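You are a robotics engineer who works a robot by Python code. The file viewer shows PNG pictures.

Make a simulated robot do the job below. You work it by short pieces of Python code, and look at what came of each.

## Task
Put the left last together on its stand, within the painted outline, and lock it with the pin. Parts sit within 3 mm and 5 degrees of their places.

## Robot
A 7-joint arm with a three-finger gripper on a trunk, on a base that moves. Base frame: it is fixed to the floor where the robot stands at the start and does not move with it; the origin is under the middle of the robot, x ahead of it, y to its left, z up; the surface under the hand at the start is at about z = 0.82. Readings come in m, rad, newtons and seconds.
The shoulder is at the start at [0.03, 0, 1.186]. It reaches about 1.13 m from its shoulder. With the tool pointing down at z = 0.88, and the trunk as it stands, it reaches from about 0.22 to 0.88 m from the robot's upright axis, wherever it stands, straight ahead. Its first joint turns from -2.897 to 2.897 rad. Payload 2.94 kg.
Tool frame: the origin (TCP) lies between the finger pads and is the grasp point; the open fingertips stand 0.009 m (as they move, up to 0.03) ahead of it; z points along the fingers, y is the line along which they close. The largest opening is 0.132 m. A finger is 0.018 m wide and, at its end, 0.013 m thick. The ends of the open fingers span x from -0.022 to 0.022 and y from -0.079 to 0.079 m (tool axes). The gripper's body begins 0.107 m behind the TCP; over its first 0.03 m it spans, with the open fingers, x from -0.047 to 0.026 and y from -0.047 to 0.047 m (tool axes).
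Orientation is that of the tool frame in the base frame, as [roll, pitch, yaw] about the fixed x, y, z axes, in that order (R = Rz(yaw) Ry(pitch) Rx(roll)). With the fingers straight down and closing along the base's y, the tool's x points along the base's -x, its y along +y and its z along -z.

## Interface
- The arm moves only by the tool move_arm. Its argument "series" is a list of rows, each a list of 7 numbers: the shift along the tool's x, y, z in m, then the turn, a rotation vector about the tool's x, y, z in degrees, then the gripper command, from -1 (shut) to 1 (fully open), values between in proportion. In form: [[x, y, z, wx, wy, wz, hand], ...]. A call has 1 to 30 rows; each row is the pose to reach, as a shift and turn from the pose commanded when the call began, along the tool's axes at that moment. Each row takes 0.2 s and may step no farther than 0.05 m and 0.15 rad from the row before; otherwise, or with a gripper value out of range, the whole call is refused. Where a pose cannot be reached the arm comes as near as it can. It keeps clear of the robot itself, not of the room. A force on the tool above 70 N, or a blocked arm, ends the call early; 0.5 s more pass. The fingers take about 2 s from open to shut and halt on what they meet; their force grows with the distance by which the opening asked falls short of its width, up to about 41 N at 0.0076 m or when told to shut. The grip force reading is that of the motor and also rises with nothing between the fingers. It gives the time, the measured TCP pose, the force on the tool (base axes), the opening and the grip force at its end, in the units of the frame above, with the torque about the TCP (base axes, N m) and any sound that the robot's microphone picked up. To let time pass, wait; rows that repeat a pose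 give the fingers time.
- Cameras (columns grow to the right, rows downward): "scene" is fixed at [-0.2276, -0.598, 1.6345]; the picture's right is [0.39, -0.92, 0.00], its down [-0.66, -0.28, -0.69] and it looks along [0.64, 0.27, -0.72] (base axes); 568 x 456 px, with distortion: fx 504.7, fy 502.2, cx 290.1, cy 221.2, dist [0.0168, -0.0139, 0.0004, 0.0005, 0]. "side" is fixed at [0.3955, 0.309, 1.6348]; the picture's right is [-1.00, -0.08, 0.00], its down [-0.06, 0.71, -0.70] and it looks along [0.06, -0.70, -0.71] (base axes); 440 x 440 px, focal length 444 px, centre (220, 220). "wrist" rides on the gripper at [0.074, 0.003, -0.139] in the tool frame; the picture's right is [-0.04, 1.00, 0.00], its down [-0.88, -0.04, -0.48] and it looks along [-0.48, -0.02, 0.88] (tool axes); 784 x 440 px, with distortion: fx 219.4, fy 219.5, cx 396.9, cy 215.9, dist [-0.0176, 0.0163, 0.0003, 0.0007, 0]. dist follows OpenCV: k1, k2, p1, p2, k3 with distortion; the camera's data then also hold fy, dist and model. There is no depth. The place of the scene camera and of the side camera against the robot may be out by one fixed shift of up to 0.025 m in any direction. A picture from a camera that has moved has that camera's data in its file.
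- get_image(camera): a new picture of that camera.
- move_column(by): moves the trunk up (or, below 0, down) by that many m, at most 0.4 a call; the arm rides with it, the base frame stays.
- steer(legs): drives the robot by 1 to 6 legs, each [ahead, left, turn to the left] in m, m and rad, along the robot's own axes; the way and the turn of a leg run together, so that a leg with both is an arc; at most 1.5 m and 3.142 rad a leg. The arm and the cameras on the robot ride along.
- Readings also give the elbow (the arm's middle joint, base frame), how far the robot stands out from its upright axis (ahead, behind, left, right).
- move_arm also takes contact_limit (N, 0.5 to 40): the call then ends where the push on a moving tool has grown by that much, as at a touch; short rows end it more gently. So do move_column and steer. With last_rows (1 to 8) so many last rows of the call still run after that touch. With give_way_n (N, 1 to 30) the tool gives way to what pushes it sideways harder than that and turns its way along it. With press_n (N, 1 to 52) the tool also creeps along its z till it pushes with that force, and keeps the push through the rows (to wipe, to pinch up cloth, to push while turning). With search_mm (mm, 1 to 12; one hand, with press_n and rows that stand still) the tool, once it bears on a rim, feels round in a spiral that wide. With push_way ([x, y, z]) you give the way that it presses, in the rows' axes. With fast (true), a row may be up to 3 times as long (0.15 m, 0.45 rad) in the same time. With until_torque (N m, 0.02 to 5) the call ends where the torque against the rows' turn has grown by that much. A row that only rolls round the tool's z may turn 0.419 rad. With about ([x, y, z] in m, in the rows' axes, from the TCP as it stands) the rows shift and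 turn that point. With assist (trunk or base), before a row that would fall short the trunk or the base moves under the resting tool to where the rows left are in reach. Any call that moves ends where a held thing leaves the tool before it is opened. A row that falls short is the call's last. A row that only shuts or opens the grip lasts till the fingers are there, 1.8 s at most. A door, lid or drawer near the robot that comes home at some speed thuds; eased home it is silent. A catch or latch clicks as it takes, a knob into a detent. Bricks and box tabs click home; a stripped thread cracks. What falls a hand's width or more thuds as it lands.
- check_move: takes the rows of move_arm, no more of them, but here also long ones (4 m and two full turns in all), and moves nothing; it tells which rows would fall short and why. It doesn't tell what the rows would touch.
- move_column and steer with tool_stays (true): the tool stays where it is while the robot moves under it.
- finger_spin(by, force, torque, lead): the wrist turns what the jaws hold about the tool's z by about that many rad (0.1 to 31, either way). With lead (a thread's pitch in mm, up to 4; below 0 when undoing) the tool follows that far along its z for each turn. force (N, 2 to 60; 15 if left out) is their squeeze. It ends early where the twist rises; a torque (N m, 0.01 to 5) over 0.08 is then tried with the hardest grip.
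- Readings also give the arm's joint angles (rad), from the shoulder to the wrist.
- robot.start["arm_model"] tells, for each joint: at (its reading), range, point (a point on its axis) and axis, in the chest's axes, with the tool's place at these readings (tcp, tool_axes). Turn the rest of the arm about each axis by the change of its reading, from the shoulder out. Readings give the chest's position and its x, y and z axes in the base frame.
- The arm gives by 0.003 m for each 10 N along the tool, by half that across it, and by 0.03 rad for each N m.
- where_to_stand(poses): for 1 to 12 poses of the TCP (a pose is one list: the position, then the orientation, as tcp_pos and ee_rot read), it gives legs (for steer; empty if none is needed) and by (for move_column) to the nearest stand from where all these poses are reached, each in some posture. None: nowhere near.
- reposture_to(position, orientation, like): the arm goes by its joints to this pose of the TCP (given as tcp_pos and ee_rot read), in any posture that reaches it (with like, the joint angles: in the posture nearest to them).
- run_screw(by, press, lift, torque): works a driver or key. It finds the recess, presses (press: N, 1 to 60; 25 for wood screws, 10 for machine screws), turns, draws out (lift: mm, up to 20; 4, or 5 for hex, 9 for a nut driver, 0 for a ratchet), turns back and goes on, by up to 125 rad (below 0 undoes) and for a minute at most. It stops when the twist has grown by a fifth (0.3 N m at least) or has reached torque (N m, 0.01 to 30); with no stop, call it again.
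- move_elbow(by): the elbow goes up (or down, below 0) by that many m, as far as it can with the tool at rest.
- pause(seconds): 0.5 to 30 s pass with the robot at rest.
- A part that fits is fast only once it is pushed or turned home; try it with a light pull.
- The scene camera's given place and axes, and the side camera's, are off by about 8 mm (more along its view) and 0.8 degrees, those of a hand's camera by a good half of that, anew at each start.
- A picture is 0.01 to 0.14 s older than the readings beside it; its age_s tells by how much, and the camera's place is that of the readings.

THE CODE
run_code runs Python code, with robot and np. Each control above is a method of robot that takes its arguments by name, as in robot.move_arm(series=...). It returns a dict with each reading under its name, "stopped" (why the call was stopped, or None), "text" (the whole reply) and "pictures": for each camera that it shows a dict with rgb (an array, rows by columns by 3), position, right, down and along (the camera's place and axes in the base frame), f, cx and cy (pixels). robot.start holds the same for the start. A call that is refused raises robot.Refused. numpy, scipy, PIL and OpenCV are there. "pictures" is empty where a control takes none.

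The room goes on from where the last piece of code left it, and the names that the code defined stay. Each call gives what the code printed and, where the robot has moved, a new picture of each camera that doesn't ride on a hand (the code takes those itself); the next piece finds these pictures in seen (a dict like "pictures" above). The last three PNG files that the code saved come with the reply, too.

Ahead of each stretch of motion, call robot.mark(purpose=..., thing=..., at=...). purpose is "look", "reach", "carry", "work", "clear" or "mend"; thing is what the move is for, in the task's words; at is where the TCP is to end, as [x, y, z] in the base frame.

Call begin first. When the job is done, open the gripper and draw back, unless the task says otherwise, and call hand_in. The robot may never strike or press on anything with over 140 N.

Request:
begin()

```text
The code runs in /workdir/runs/start0.
time_s: 0.0
tcp_pos: [0.3852, -0.3412, 1.1229]
ee_rot: [3.141, -0.002, 3.141]
contact_force: [0.2, 0.4, 0.3]
ft_torque: [0.01, 0.01, 0.02]
width: 0.1321
grip_force: 0.1
joint angles: [0.768, 0.026, 0.365, 1.803, 0.002, 0.946, -0.77]
elbow: [0.1241, -0.0904, 1.6008]
trunk travel left (down, up): [-0.25, 0.29]
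robot x, y, heading: [-0.0028, -0.0007, 0.004]
stands out: [0.45, 0.27, 0.27, 0.43]
chest position: [0.0033, -0.0014, 1.1847]
chest axes: [[1.0, 0.0, -0.0028], [0.0, 1.0, 0.0013], [0.0028, -0.0013, 1.0]]
at 0 s; pictures: scene, side
```

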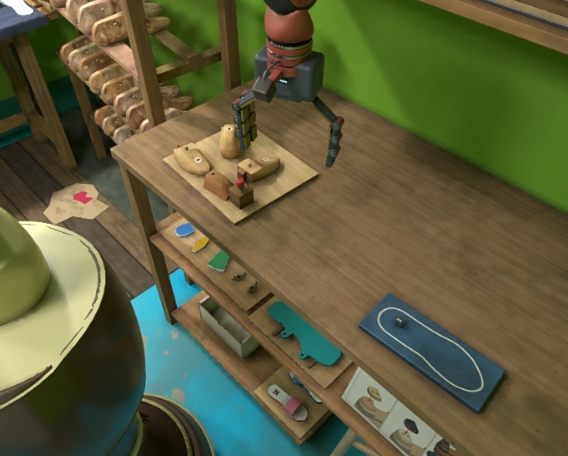

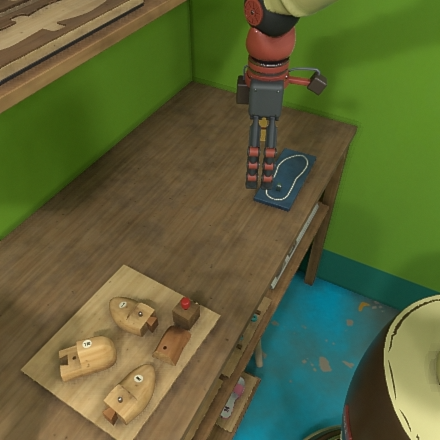

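```python
import cv2, json
from PIL import Image
print(robot.start.keys())
print(robot.start['text'])
print(robot.start['arm_model'])
P={}
for c in ['scene','side','wrist']:
    r=robot.get_image(camera=c)
    P[c]=r['pictures'][c]
    print({k:v for k,v in P[c].items() if k!='rgb'})
def crop(p,x0,y0,x1,y1,s,name):
    im=p['rgb'] if isinstance(p,dict) else p
    c=im[y0:y1,x0:x1]
    c=cv2.resize(c,None,fx=s,fy=s,interpolation=cv2.INTER_CUBIC)
    Image.fromarray(c).save(name)
crop(P['scene'],150,100,330,240,6,'a.png')
crop(P['side'],10,255,230,440,5,'b.png')
crop(P['wrist'],0,0,784,440,2,'c.png')
```

```text
dict_keys(['stopped', 'text', 'time_s', 'tcp_pos', 'ee_rot', 'contact_force', 'ft_torque', 'width', 'grip_force', 'joint angles', 'elbow', 'trunk travel left (down, up)', 'robot x, y, heading', 'stands out', 'chest position', 'chest axes', 'pictures', 'arm_model'])
time_s: 0.0
tcp_pos: [0.3852, -0.3412, 1.1229]
ee_rot: [3.141, -0.002, 3.141]
contact_force: [0.2, 0.4, 0.3]
ft_torque: [0.01, 0.01, 0.02]
width: 0.1321
grip_force: 0.1
joint angles: [0.768, 0.026, 0.365, 1.803, 0.002, 0.946, -0.77]
elbow: [0.1241, -0.0904, 1.6008]
trunk travel left (down, up): [-0.25, 0.29]
robot x, y, heading: [-0.0028, -0.0007, 0.004]
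stands out: [0.45, 0.27, 0.27, 0.43]
chest position: [0.0033, -0.0014, 1.1847]
chest axes: [[1.0, 0.0, -0.0028], [0.0, 1.0, 0.0013], [0.0028, -0.0013, 1.0]]
{'at': [0.76812, 0.02548, 0.36547, 1.80258, 0.00122, 0.94667, -0.76882], 'range': [[-2.86234, 2.86234], [-1.46608, 2.05949], [-0.45379, 1.65806], [0.03491, 2.56563], [-2.86234, 2.86234], [-2.00713, 2.00713], [-3.00197, 3.00197]], 'point': [[0.0272, 0.0013, -0.1769], [0.0267, 0.0016, 0.0011], [0.0302, -0.0021, 0.2247], [0.1186, -0.0878, 0.4159], [0.2133, -0.1792, 0.3731], [0.3778, -0.3379, 0.21], [0.3781, -0.338, 0.14]], 'axis': [[0.0028, -0.0013, -1.0], [0.6948, 0.7192, 0.001], [0.6948, 0.7192, 0.001], [0.6948, 0.7192, 0.001], [0.5859, -0.5651, -0.5808], [0.6953, 0.7188, 0.002], [0.0045, -0.0016, -1.0]], 'slides': [False, False, False, False, False, False, False], 'tcp': [0.379, -0.3383, -0.058], 'tool_axes': [[-1.0, -0.0001, -0.0045], [-0.0001, 1.0, -0.0016], [0.0045, -0.0016, -1.0]]}
{'position': array([-0.2276, -0.598 ,  1.6345]), 'right': array([ 0.3868, -0.9222,  0.    ]), 'down': array([-0.6637, -0.2784, -0.6942]), 'along': array([ 0.6402,  0.2685, -0.7198]), 'f': 504.7, 'cx': 290.1, 'cy': 221.2, 'fy': 502.2, 'dist': array([ 0.0168, -0.0139,  0.0004,  0.0005,  0.    ]), 'model': 'radial', 'age_s': 0.044}
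{'position': array([0.3955, 0.309 , 1.6348]), 'right': array([-0.9966, -0.0826,  0.    ]), 'down': array([-0.0588,  0.7089, -0.7029]), 'along': array([ 0.0581, -0.7004, -0.7113]), 'f': 444.2, 'cx': 220.0, 'cy': 220.0, 'age_s': 0.031}
{'position': array([ 0.3114, -0.3384,  1.2631]), 'right': array([4.300e-02, 9.991e-01, 4.000e-04]), 'down': array([ 0.8789, -0.0379,  0.4755]), 'along': array([ 0.4751, -0.02  , -0.8797]), 'f': 219.4, 'cx': 396.9, 'cy': 215.9, 'fy': 219.5, 'dist': array([-0.0176,  0.0163,  0.0003,  0.0007,  0.    ]), 'model': 'radial', 'age_s': 0.036}
at 0 s; pictures: a.png, b.png, c.png
```

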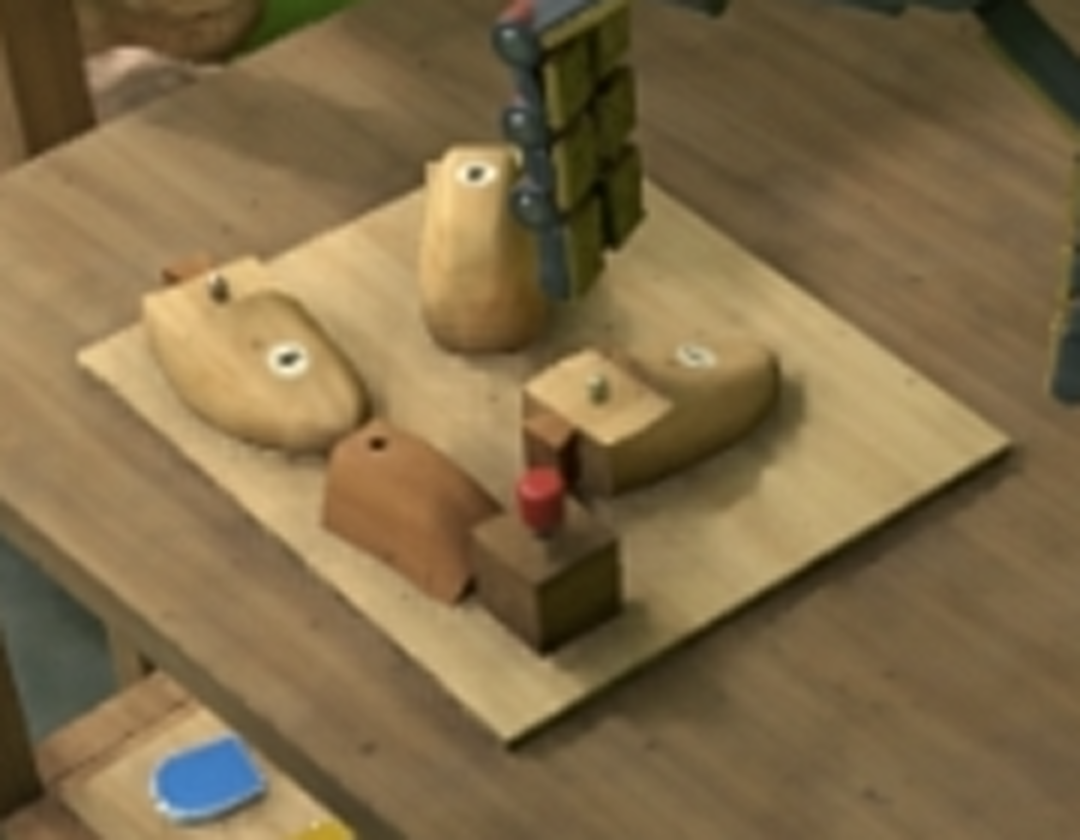

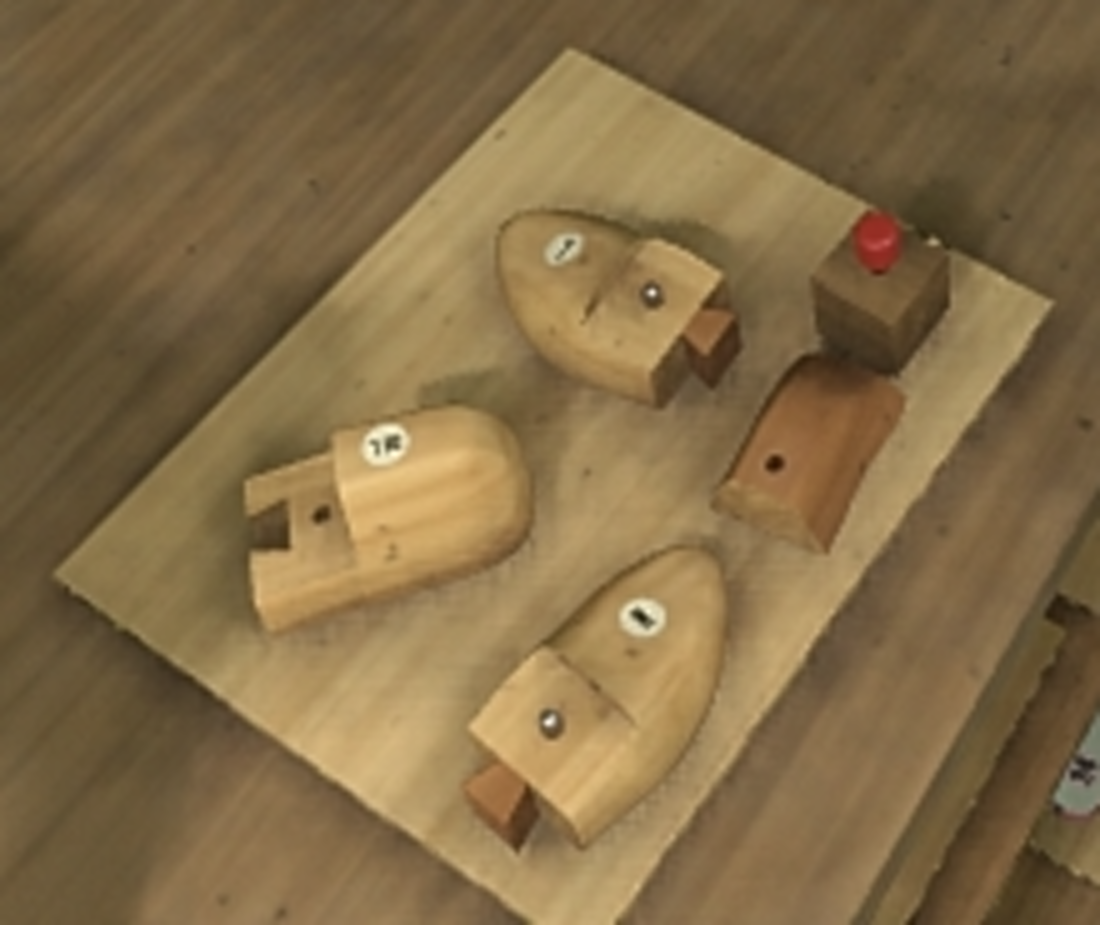

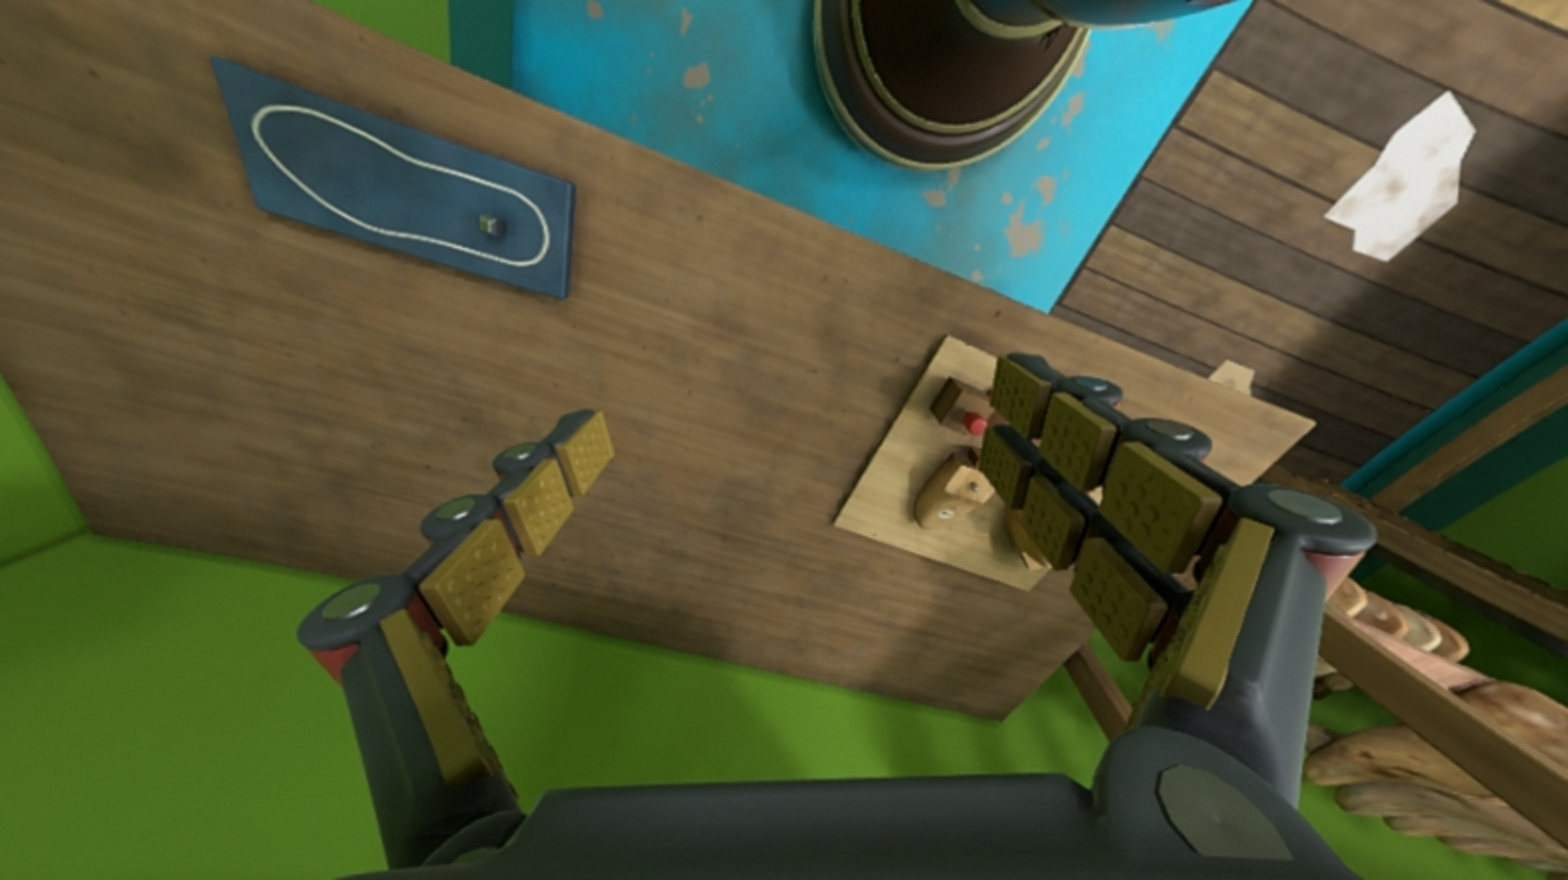

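```python
crop(P['scene'],330,350,480,456,8,'a.png')
crop(P['scene'],350,280,520,420,7,'b.png')
crop(P['side'],235,135,335,300,7,'c.png')
```

```text
at 0 s; pictures: a.png, b.png, c.png
```

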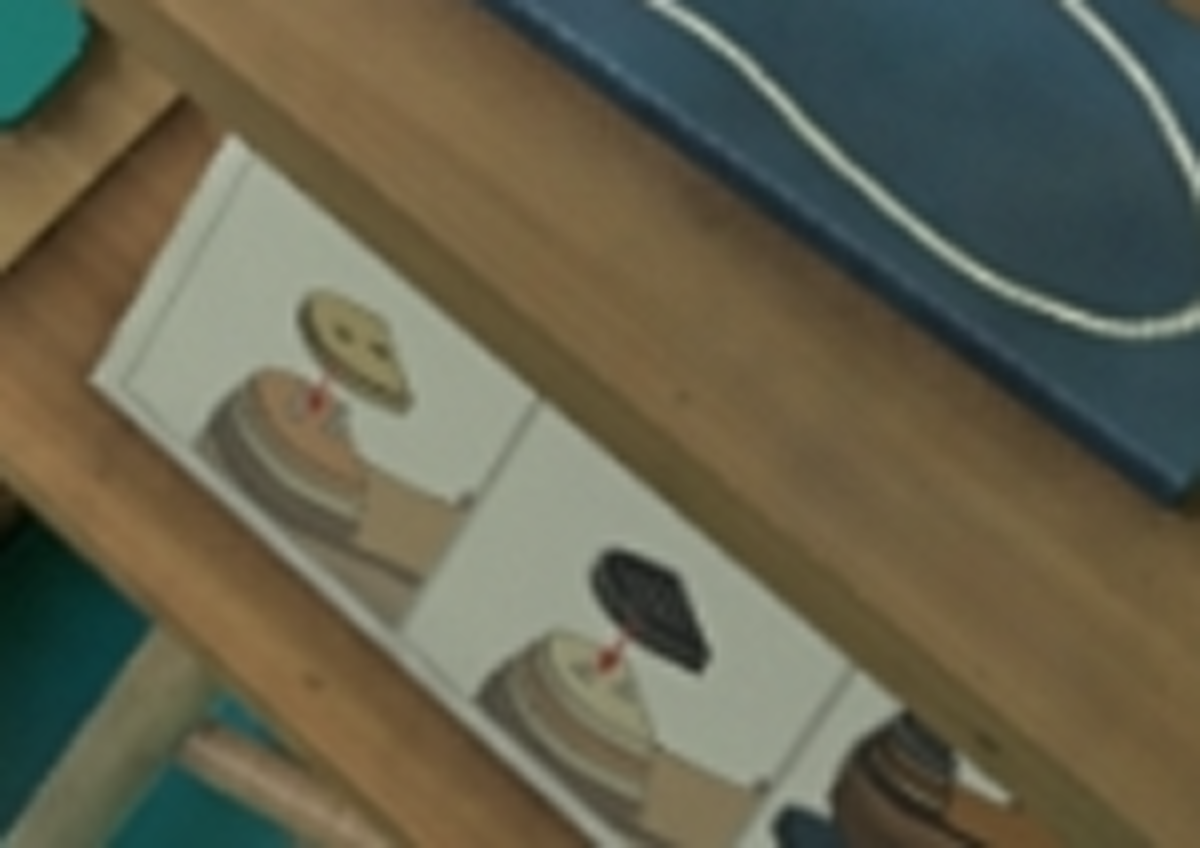

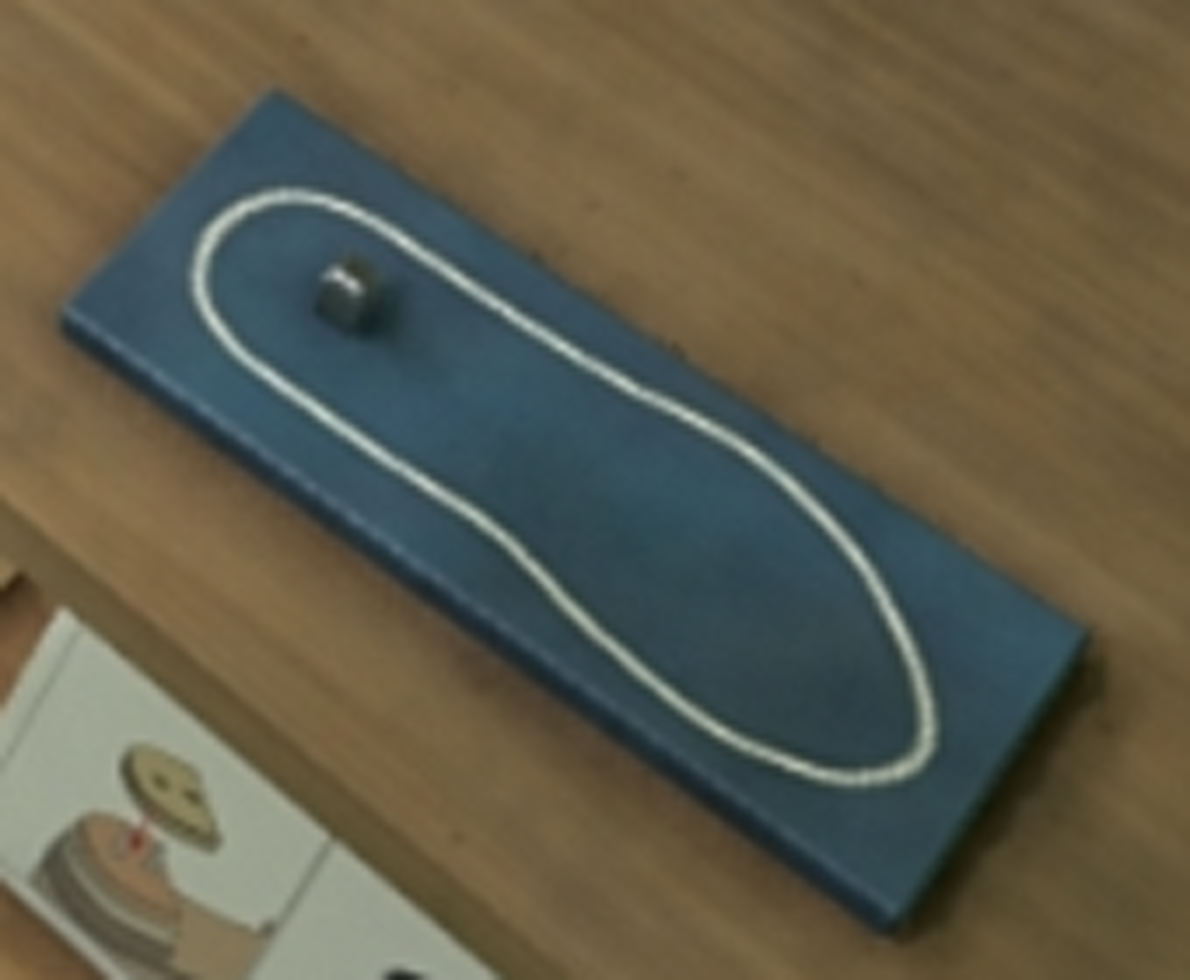

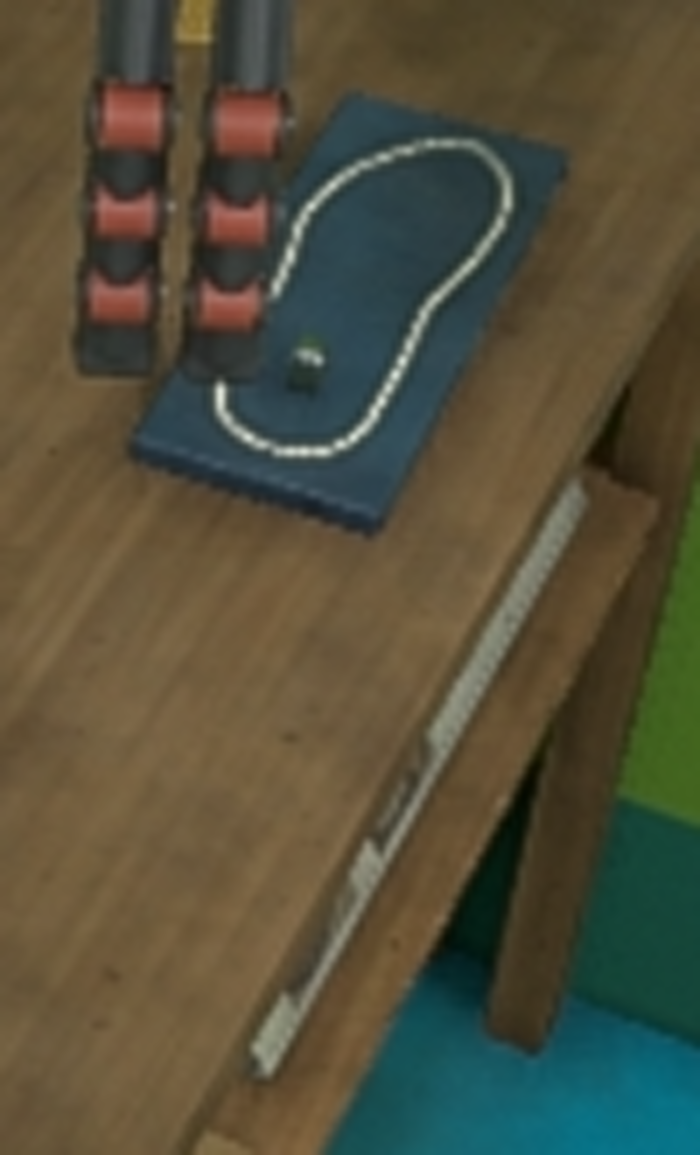

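```python
from scipy.spatial.transform import Rotation as Rot
from scipy.optimize import least_squares
def KD(p):
    K=np.array([[p['f'],0,p['cx']],[0,p.get('fy',p['f']),p['cy']],[0,0,1.]])
    D=np.array(p.get('dist',np.zeros(5)),float)
    return K,D
def Rcam(p):
    R=np.stack([p['right'],p['down'],p['along']],1).astype(float)
    u,s,vt=np.linalg.svd(R); return u@vt
def ray(p,uv):
    K,D=KD(p)
    n=cv2.undistortPoints(np.array(uv,float).reshape(-1,1,2),K,D).reshape(-1,2)
    d=np.c_[n,np.ones(len(n))]@Rcam(p).T
    d/=np.linalg.norm(d,axis=1)[:,None]
    return d[0] if np.ndim(uv)==1 else d
def proj(p,X):
    K,D=KD(p)
    X=np.array(X,float)
    Xc=(X.reshape(-1,3)-p['position'])@Rcam(p)
    uv,_=cv2.projectPoints(Xc,np.zeros(3),np.zeros(3),K,D)
    uv=uv.reshape(-1,2)
    return uv[0] if X.ndim==1 else uv
def onz(p,uv,z):
    d=ray(p,uv); o=np.array(p['position'])
    t=(z-o[2])/d[...,2]
    return o+d*t[...,None] if d.ndim>1 else o+d*t
def tri(obs):
    A=np.zeros((3,3));b=np.zeros(3)
    for p,uv in obs:
        d=ray(p,uv);M=np.eye(3)-np.outer(d,d);A+=M;b+=M@p['position']
    X=np.linalg.solve(A,b)
    return X,[np.round(proj(p,X)-np.array(uv),1) for p,uv in obs]
def c2p(x,y,x0,y0,s): return np.array([x0+(x+0.5)/s-0.5,y0+(y+0.5)/s-0.5])
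np.set_printoptions(precision=4,suppress=True,linewidth=160)
sc=lambda x,y:c2p(x,y,150,100,6)
sd=lambda x,y:c2p(x,y,10,255,5)
wr=lambda x,y:c2p(x,y,0,0,2)
sc2=lambda x,y:c2p(x,y,350,280,7)
sd2=lambda x,y:c2p(x,y,235,135,7)
S,D_,W=P['scene'],P['side'],P['wrist']
pts={
'bA':[(S,sc(510,742)),(D_,sd(1054,298)),(W,wr(947,335))],
'bB':[(S,sc(1014,440)),(D_,sd(570,47)),(W,wr(835,523))],
'bC':[(S,sc(78,352)),(D_,sd(575,960))][:1]+[],
'pin':[(S,sc(541,482)),(D_,sd(878,228)),(W,wr(977,425))],
'Ldowel':[(S,sc(598,383)),(D_,sd(652,292)),(W,wr(974,487))],
'Llabel':[(S,sc(694,355)),(D_,sd(564,248)),(W,wr(946,514))],
'Rdowel':[(S,sc(218,285)),(D_,sd(551,720))],
'Rlabel':[(S,sc(288,359)),(D_,sd(642,617))],
'Hlabel':[(S,sc(476,174)),(D_,sd(385,443))],
'Bhole':[(S,sc(377,442)),(D_,sd(774,463))],
'post':[(S,sc2(348,277)),(D_,sd2(310,348)),(W,wr(487,224))],
's1':[(S,sc2(62,315)),(D_,sd2(380,518)),(W,wr(574,184))],
's2':[(S,sc2(275,88)),(D_,sd2(132,442)),(W,wr(566,296))],
's3':[(S,sc2(1088,630)),(D_,sd2(350,92)),(W,wr(256,206))],
's4':[(S,sc2(893,918)),(D_,sd2(570,152)),(W,wr(211,57))],
}
for k,o in pts.items():
    if len(o)>1: print(k,*tri(o))
```

```text
bA [ 0.4342 -0.1944  0.8407] [array([ 2.4, -2.3]), array([1. , 1.9]), array([ 0. , -1.8])]
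bB [ 0.662  -0.3044  0.8447] [array([ 1.9, -2.9]), array([1.6, 2.2]), array([-0.3, -1. ])]
pin [ 0.5012 -0.1785  0.9066] [array([ 2.3, -2. ]), array([1.4, 1.9]), array([ 0.4, -1.2])]
Ldowel [ 0.5891 -0.1582  0.881 ] [array([ 2.6, -2.2]), array([1.6, 2.1]), array([ 0.6, -1.2])]
Llabel [ 0.6305 -0.1804  0.8725] [array([ 2.7, -2.7]), array([1.8, 2.3]), array([ 0.5, -1.3])]
Rdowel [0.5863 0.0122 0.8792] [array([ 2.3, -1.9]), array([2.9, 3.1])]
Rlabel [ 0.5655 -0.0308  0.8697] [array([ 2.3, -1.9]), array([2.8, 2.9])]
Hlabel [ 0.6616 -0.0691  0.9082] [array([ 2.3, -2.3]), array([3. , 3.3])]
Bhole [ 0.5283 -0.0918  0.8752] [array([ 2.2, -1.8]), array([2.4, 2.5])]
post [ 0.3147 -0.5883  0.8663] [array([ 3.3, -2.8]), array([-0.2,  1.1]), array([ 0.5, -4. ])]
s1 [ 0.2887 -0.5213  0.8433] [array([ 2.5, -2.2]), array([-0.5,  1.3]), array([-0.5, -4. ])]
s2 [ 0.3792 -0.5529  0.8458] [array([ 2.1, -2.3]), array([-0.1,  1.1]), array([-0.2, -2.5])]
s3 [ 0.2961 -0.7756  0.8514] [array([ 3.2, -2.9]), array([-0.7,  0.3]), array([ 1.1, -4.9])]
s4 [ 0.2066 -0.7443  0.8489] [array([ 3.9, -2.6]), array([-0.9,  0.4]), array([ 0.5, -6.8])]
at 0 s; pictures: none, as the robot has not moved
```

```python
def adj(p,dt,dr):
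    q=dict(p);R=Rot.from_rotvec(dr).as_matrix()@Rcam(p)
    q['right'],q['down'],q['along']=R[:,0],R[:,1],R[:,2];q['position']=np.array(p['position'])+dt
    return q
names=[k for k in pts if len(pts[k])>1]
X0=np.array([tri(pts[k])[0] for k in names])
def cams(x):
    return {id(S):adj(S,x[0:3]+x[3:6],x[6:9]),id(D_):adj(D_,x[0:3]+x[9:12],x[12:15]),id(W):adj(W,x[15:18],x[18:21])}
sig=np.r_[[.012]*3,[.005]*3,[.008]*3,[.005]*3,[.008]*3,[.003]*3,[.005]*3]
def res(x):
    C=cams(x);X=x[21:].reshape(-1,3);r=[x[:21]/sig]
    for k,Xk in zip(names,X):
        for p,uv in pts[k]: r.append((proj(C[id(p)],Xk)-uv)/0.5)
    Z=dict(zip(names,X[:,2]))
    r.append(np.array([Z['bA']-Z['bB'],Z['s1']-Z['s2'],Z['s1']-Z['s3'],Z['s1']-Z['s4'],Z['Ldowel']-Z['Rdowel']])/0.0005)
    r.append([(Z['bA']-0.826)/0.006])
    return np.concatenate(r)
o=least_squares(res,np.r_[np.zeros(21),X0.ravel()])
print(o.cost,o.x[:21].reshape(-1,3))
for k,X in zip(names,o.x[21:].reshape(-1,3)): print(k,X)
C=cams(o.x);S1,D1,W1=C[id(S)],C[id(D_)],C[id(W)]
def top(p,c,z,half=(0.15,0.15),res=0.0003,yaw=0,grid=0.01,name=None):
    # image up = direction yaw ; image left = left of it
    nh,nw=int(2*half[0]/res),int(2*half[1]/res)
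    a=half[0]-(np.arange(nh)+.5)*res; b=half[1]-(np.arange(nw)+.5)*res
    A,B=np.meshgrid(a,b,indexing='ij')
    ca,sa=np.cos(yaw),np.sin(yaw)
    X=np.stack([c[0]+A*ca-B*sa,c[1]+A*sa+B*ca,np.full_like(A,z)],-1).reshape(-1,3)
    K,D=KD(p);Xc=(X-p['position'])@Rcam(p)
    x=Xc[:,0]/Xc[:,2];y=Xc[:,1]/Xc[:,2];r2=x*x+y*y
    k=1+D[0]*r2+D[1]*r2*r2+D[4]*r2**3
    xd=x*k+2*D[2]*x*y+D[3]*(r2+2*x*x);yd=y*k+D[2]*(r2+2*y*y)+2*D[3]*x*y
    u=(K[0,0]*xd+K[0,2]).reshape(nh,nw).astype(np.float32);v=(K[1,1]*yd+K[1,2]).reshape(nh,nw).astype(np.float32)
    im=cv2.remap(p['rgb'],u,v,cv2.INTER_CUBIC)
    if grid:
        ov=im.copy()
        for i in range(-int(half[0]/grid),int(half[0]/grid)+1):
            yy=int(round((half[0]-i*grid)/res-.5));cv2.line(ov,(0,yy),(nw,yy),(0,255,255) if i else (255,0,255),1)
        for i in range(-int(half[1]/grid),int(half[1]/grid)+1):
            xx=int(round((half[1]-i*grid)/res-.5));cv2.line(ov,(xx,0),(xx,nh),(0,255,255) if i else (255,0,255),1)
        im=cv2.addWeighted(im,.75,ov,.25,0)
    if name: Image.fromarray(im).save(name)
    return im
top(D1,(0.59,-0.08),0.86,half=(.16,.16),name='a.png')
a=top(W1,(0.29,-0.64),0.832,half=(.15,.075),yaw=np.radians(-110));b=top(S1,(0.29,-0.64),0.832,half=(.15,.075),yaw=np.radians(-110))
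Image.fromarray(np.hstack([a,b])).save('b.png')
r=robot.get_image(camera='side')['pictures']['side']
print(np.abs(r['rgb'].astype(float)-D_['rgb']).mean())
```

```text
23.684176312198687 [[ 0.      0.0065  0.0071]
 [-0.0003 -0.0015  0.0052]
 [-0.0051 -0.0002 -0.0059]
 [ 0.0003  0.0026 -0.004 ]
 [ 0.0057  0.0026  0.0111]
 [-0.     -0.0004 -0.0028]
 [ 0.0139 -0.0038 -0.0028]]
bA [ 0.4411 -0.1877  0.8355]
bB [ 0.6747 -0.2997  0.8354]
pin [ 0.5091 -0.1719  0.9016]
Ldowel [ 0.5988 -0.151   0.875 ]
Llabel [ 0.6414 -0.1735  0.8657]
Rdowel [0.5957 0.0209 0.875 ]
Rlabel [ 0.5748 -0.0225  0.8653]
Hlabel [ 0.6733 -0.0613  0.9028]
Bhole [ 0.5374 -0.0841  0.8709]
post [ 0.3212 -0.5867  0.8588]
s1 [ 0.295  -0.5175  0.8382]
s2 [ 0.3864 -0.551   0.8381]
s3 [ 0.3033 -0.7797  0.8387]
s4 [ 0.2129 -0.7458  0.8381]
0.7995179063360881
at 0 s; pictures: a.png, b.png
```

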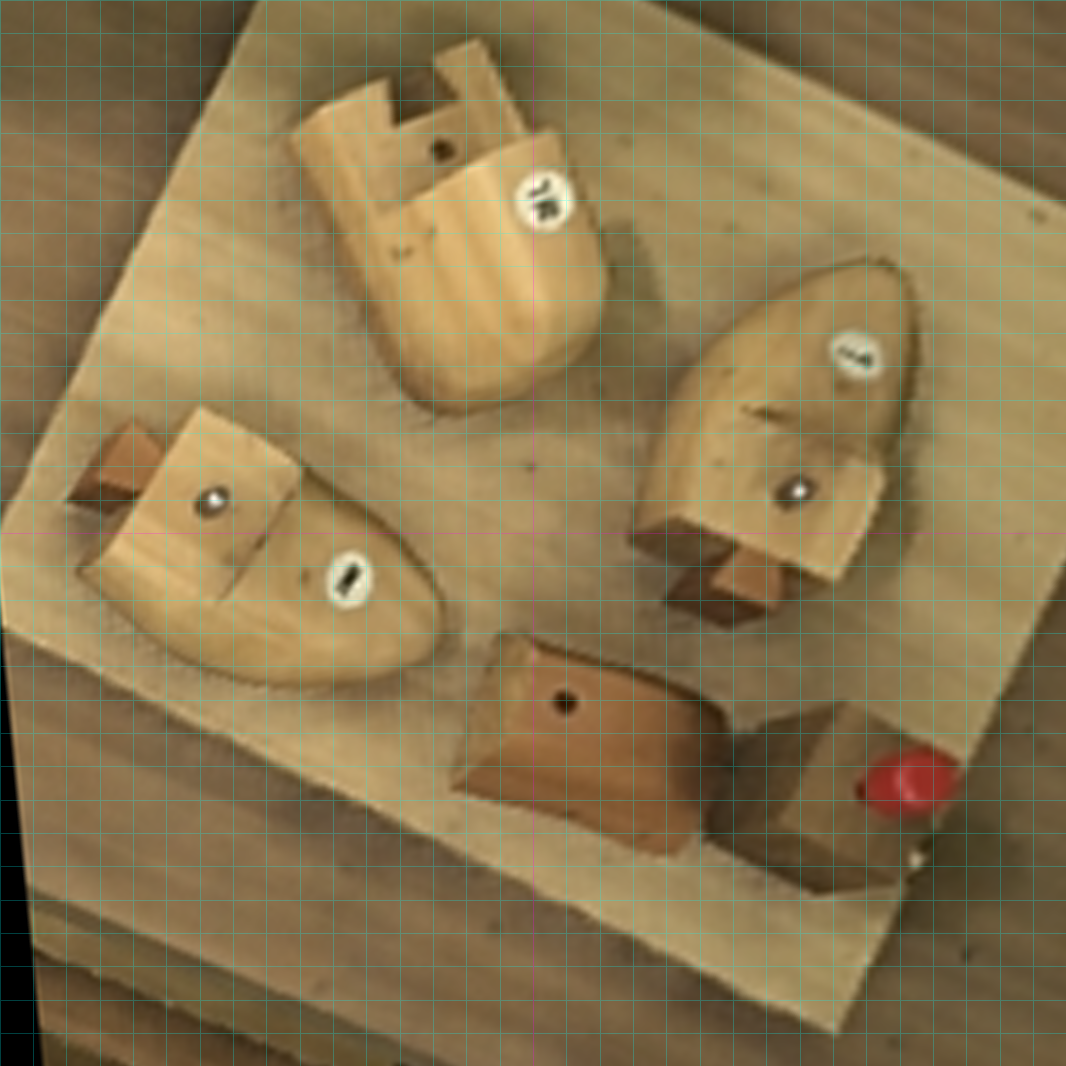

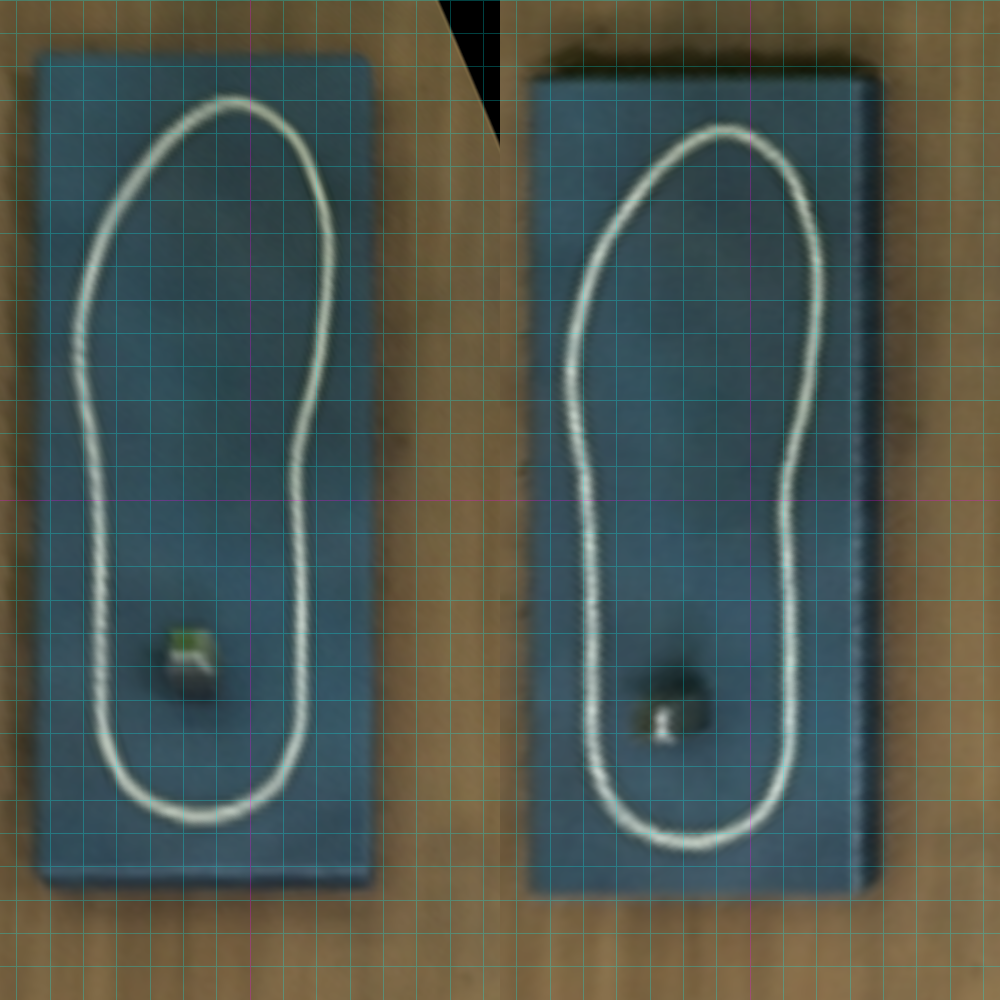

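```python
from scipy.spatial.transform import Slerp
from scipy.interpolate import CubicSpline, PchipInterpolator
def Rpsi(deg): return Rot.from_euler('z',deg,degrees=True).as_matrix()@np.diag([-1.,1,-1])
def Rof(r): return Rot.from_euler('xyz',r['ee_rot']).as_matrix()
ST={'p':np.array(robot.start['tcp_pos']),'R':Rof(robot.start),'g':1.0,'r':robot.start}
LOG=[]
def gcmd(w): return float(np.clip(2*w/0.132-1,-1,1))
def show(r):
    R=Rof(r);psi=np.degrees(np.arctan2(-R[1,0],-R[0,0]))
    print('t',r['time_s'],'tcp',np.array(r['tcp_pos']),'psi %.2f'%psi,'zaxis',R[:,2],'F',r['contact_force'],'T',r['ft_torque'],'w',r['width'],'gf',r['grip_force'],'stopped',r['stopped'])
def mkrows(poses):
    rows=[]
    for p,R,g in poses:
        rows.append([*map(float,ST['R'].T@(p-ST['p'])),*map(float,np.degrees(Rot.from_matrix(ST['R'].T@R).as_rotvec())),float(g)])
    return rows
def path(wps,step=0.035,rstep=0.11,nmin=2,ease=True):
    # wps: list of (p,R,g); smooth curve from the commanded pose
    Ps=np.array([ST['p']]+[np.array(w[0],float) for w in wps]);Rs=Rot.from_matrix([ST['R']]+[w[1] for w in wps]);G=np.array([ST['g']]+[w[2] for w in wps])
    d=np.maximum(np.linalg.norm(np.diff(Ps,axis=0),axis=1)/step,(Rs[:-1].inv()*Rs[1:]).magnitude()/rstep)+1e-6
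    s=np.r_[0,np.cumsum(d)];f=PchipInterpolator(s,Ps);sl=Slerp(s,Rs)
    n=max(nmin,int(np.ceil(s[-1]*(1.15 if ease else 1))))
    while True:
        u=np.linspace(0,1,n+1)
        if ease: u=0.6*u+0.4*(u*u*(3-2*u))
        t=np.clip(u*s[-1],0,s[-1]);Q=f(t);RR=sl(t)
        if np.linalg.norm(np.diff(Q,axis=0),axis=1).max()<0.048 and (RR[:-1].inv()*RR[1:]).magnitude().max()<0.145: break
        n+=1
    return [(Q[i],RR[i].as_matrix(),np.interp(t[i],s,G)) for i in range(1,n+1)]
def run(poses,**kw):
    r=robot.move_arm(series=mkrows(poses),**kw)
    ST['r']=r;ST['g']=poses[-1][2]
    if r['stopped'] or any(k in kw for k in ('press_n','give_way_n','search_mm')):
        ST['p']=np.array(r['tcp_pos']);ST['R']=Rof(r);print(r['text'])
    else:
        ST['p']=np.array(poses[-1][0]);ST['R']=poses[-1][1]
    show(r);LOG.append(r);return r
def go(wps,step=0.035,rstep=0.11,nmin=2,ease=True,**kw): return run(path(wps,step,rstep,nmin,ease),**kw)
V={}
def snap(name,cam='wrist'):
    r=robot.get_image(camera=cam);p=dict(r['pictures'][cam])
    rr=r if 'tcp_pos' in r else ST['r']
    p['tcp']=np.array(rr['tcp_pos']);p['Rt']=Rof(rr);p['width']=rr['width'];V[name]=p;return p
V['w0']=dict(W,tcp=np.array(robot.start['tcp_pos']),Rt=Rof(robot.start),width=.132)
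print(robot.check_move(series=mkrows([(np.array([0.67,-0.055,0.86]),Rpsi(25),0.5)]))['text'])
robot.mark(purpose='reach',thing='heel part of the last',at=[0.672,-0.055,0.865])
r=go([((0.53,-0.18,1.04),Rpsi(10),1.0)])
print(r['text']);print(r['pictures'].keys())
p=snap('w1');crop(p,0,0,784,440,2,'a.png')
```

```text
every row is in reach
t 2.8 tcp [ 0.5286 -0.1798  1.0437] psi 9.83 zaxis [ 0.0001 -0.0006 -1.    ] F [-0.5, 0.3, 0.9] T [0.01, 0.01, 0.0] w 0.1321 gf 0.0 stopped None
time_s: 2.8
tcp_pos: [0.5286, -0.1798, 1.0437]
ee_rot: [-3.141, 0.0, -2.97]
contact_force: [-0.5, 0.3, 0.9]
ft_torque: [0.01, 0.01, 0.0]
width: 0.1321
grip_force: 0.0
joint angles: [0.349, 0.164, 0.429, 1.737, 0.0, 0.806, -0.522]
elbow: [0.2135, -0.0695, 1.5687]
joints allow a turn about the tool's z of: [3.491, -2.443]
trunk travel left (down, up): [-0.25, 0.29]
robot x, y, heading: [-0.0028, -0.0007, 0.004]
stands out: [0.59, 0.27, 0.27, 0.27]
chest position: [0.0049, -0.0013, 1.1855]
chest axes: [[1.0, 0.0, -0.0039], [0.0, 1.0, 0.0003], [0.0039, -0.0003, 1.0]]
dict_keys([])
at 3 s; pictures: scene, side, a.png
```

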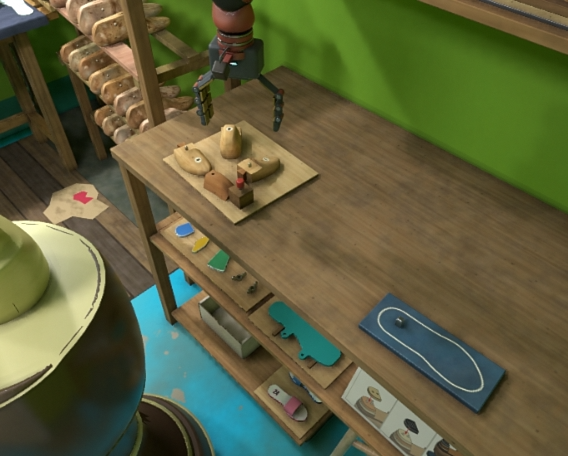

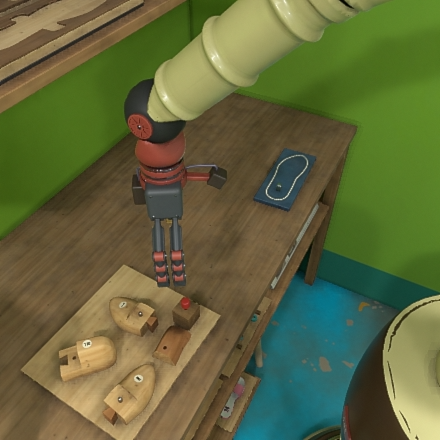

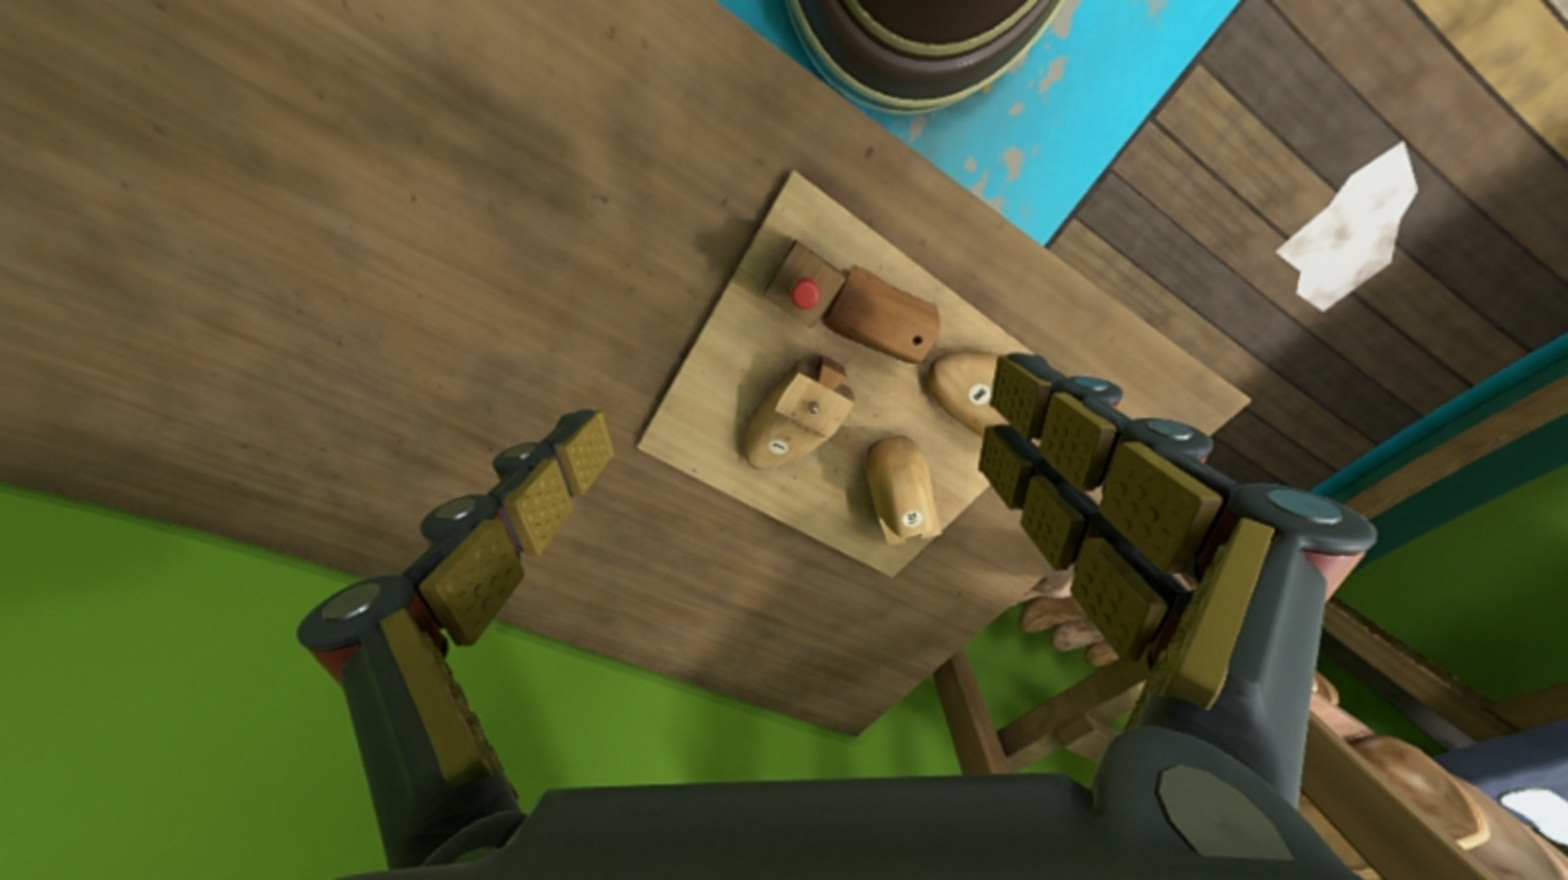

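```python
V['s1']=dict(seen['scene']);V['d1']=dict(seen['side'])
r=go([((0.625,-0.095,0.97),Rpsi(20),1.0)])
p=snap('w2');crop(p,0,0,784,440,2,'a.png');crop(p,290,70,540,310,5,'b.png');crop(V['w1'],350,100,520,290,6,'c.png')
```

```text
t 5.0 tcp [ 0.6232 -0.0944  0.97  ] psi 20.03 zaxis [ 0.0023  0.0025 -1.    ] F [1.6, -0.7, 1.1] T [0.01, 0.0, -0.01] w 0.1321 gf 0.0 stopped None
at 5 s; pictures: scene, side, a.png, b.png, c.png
```

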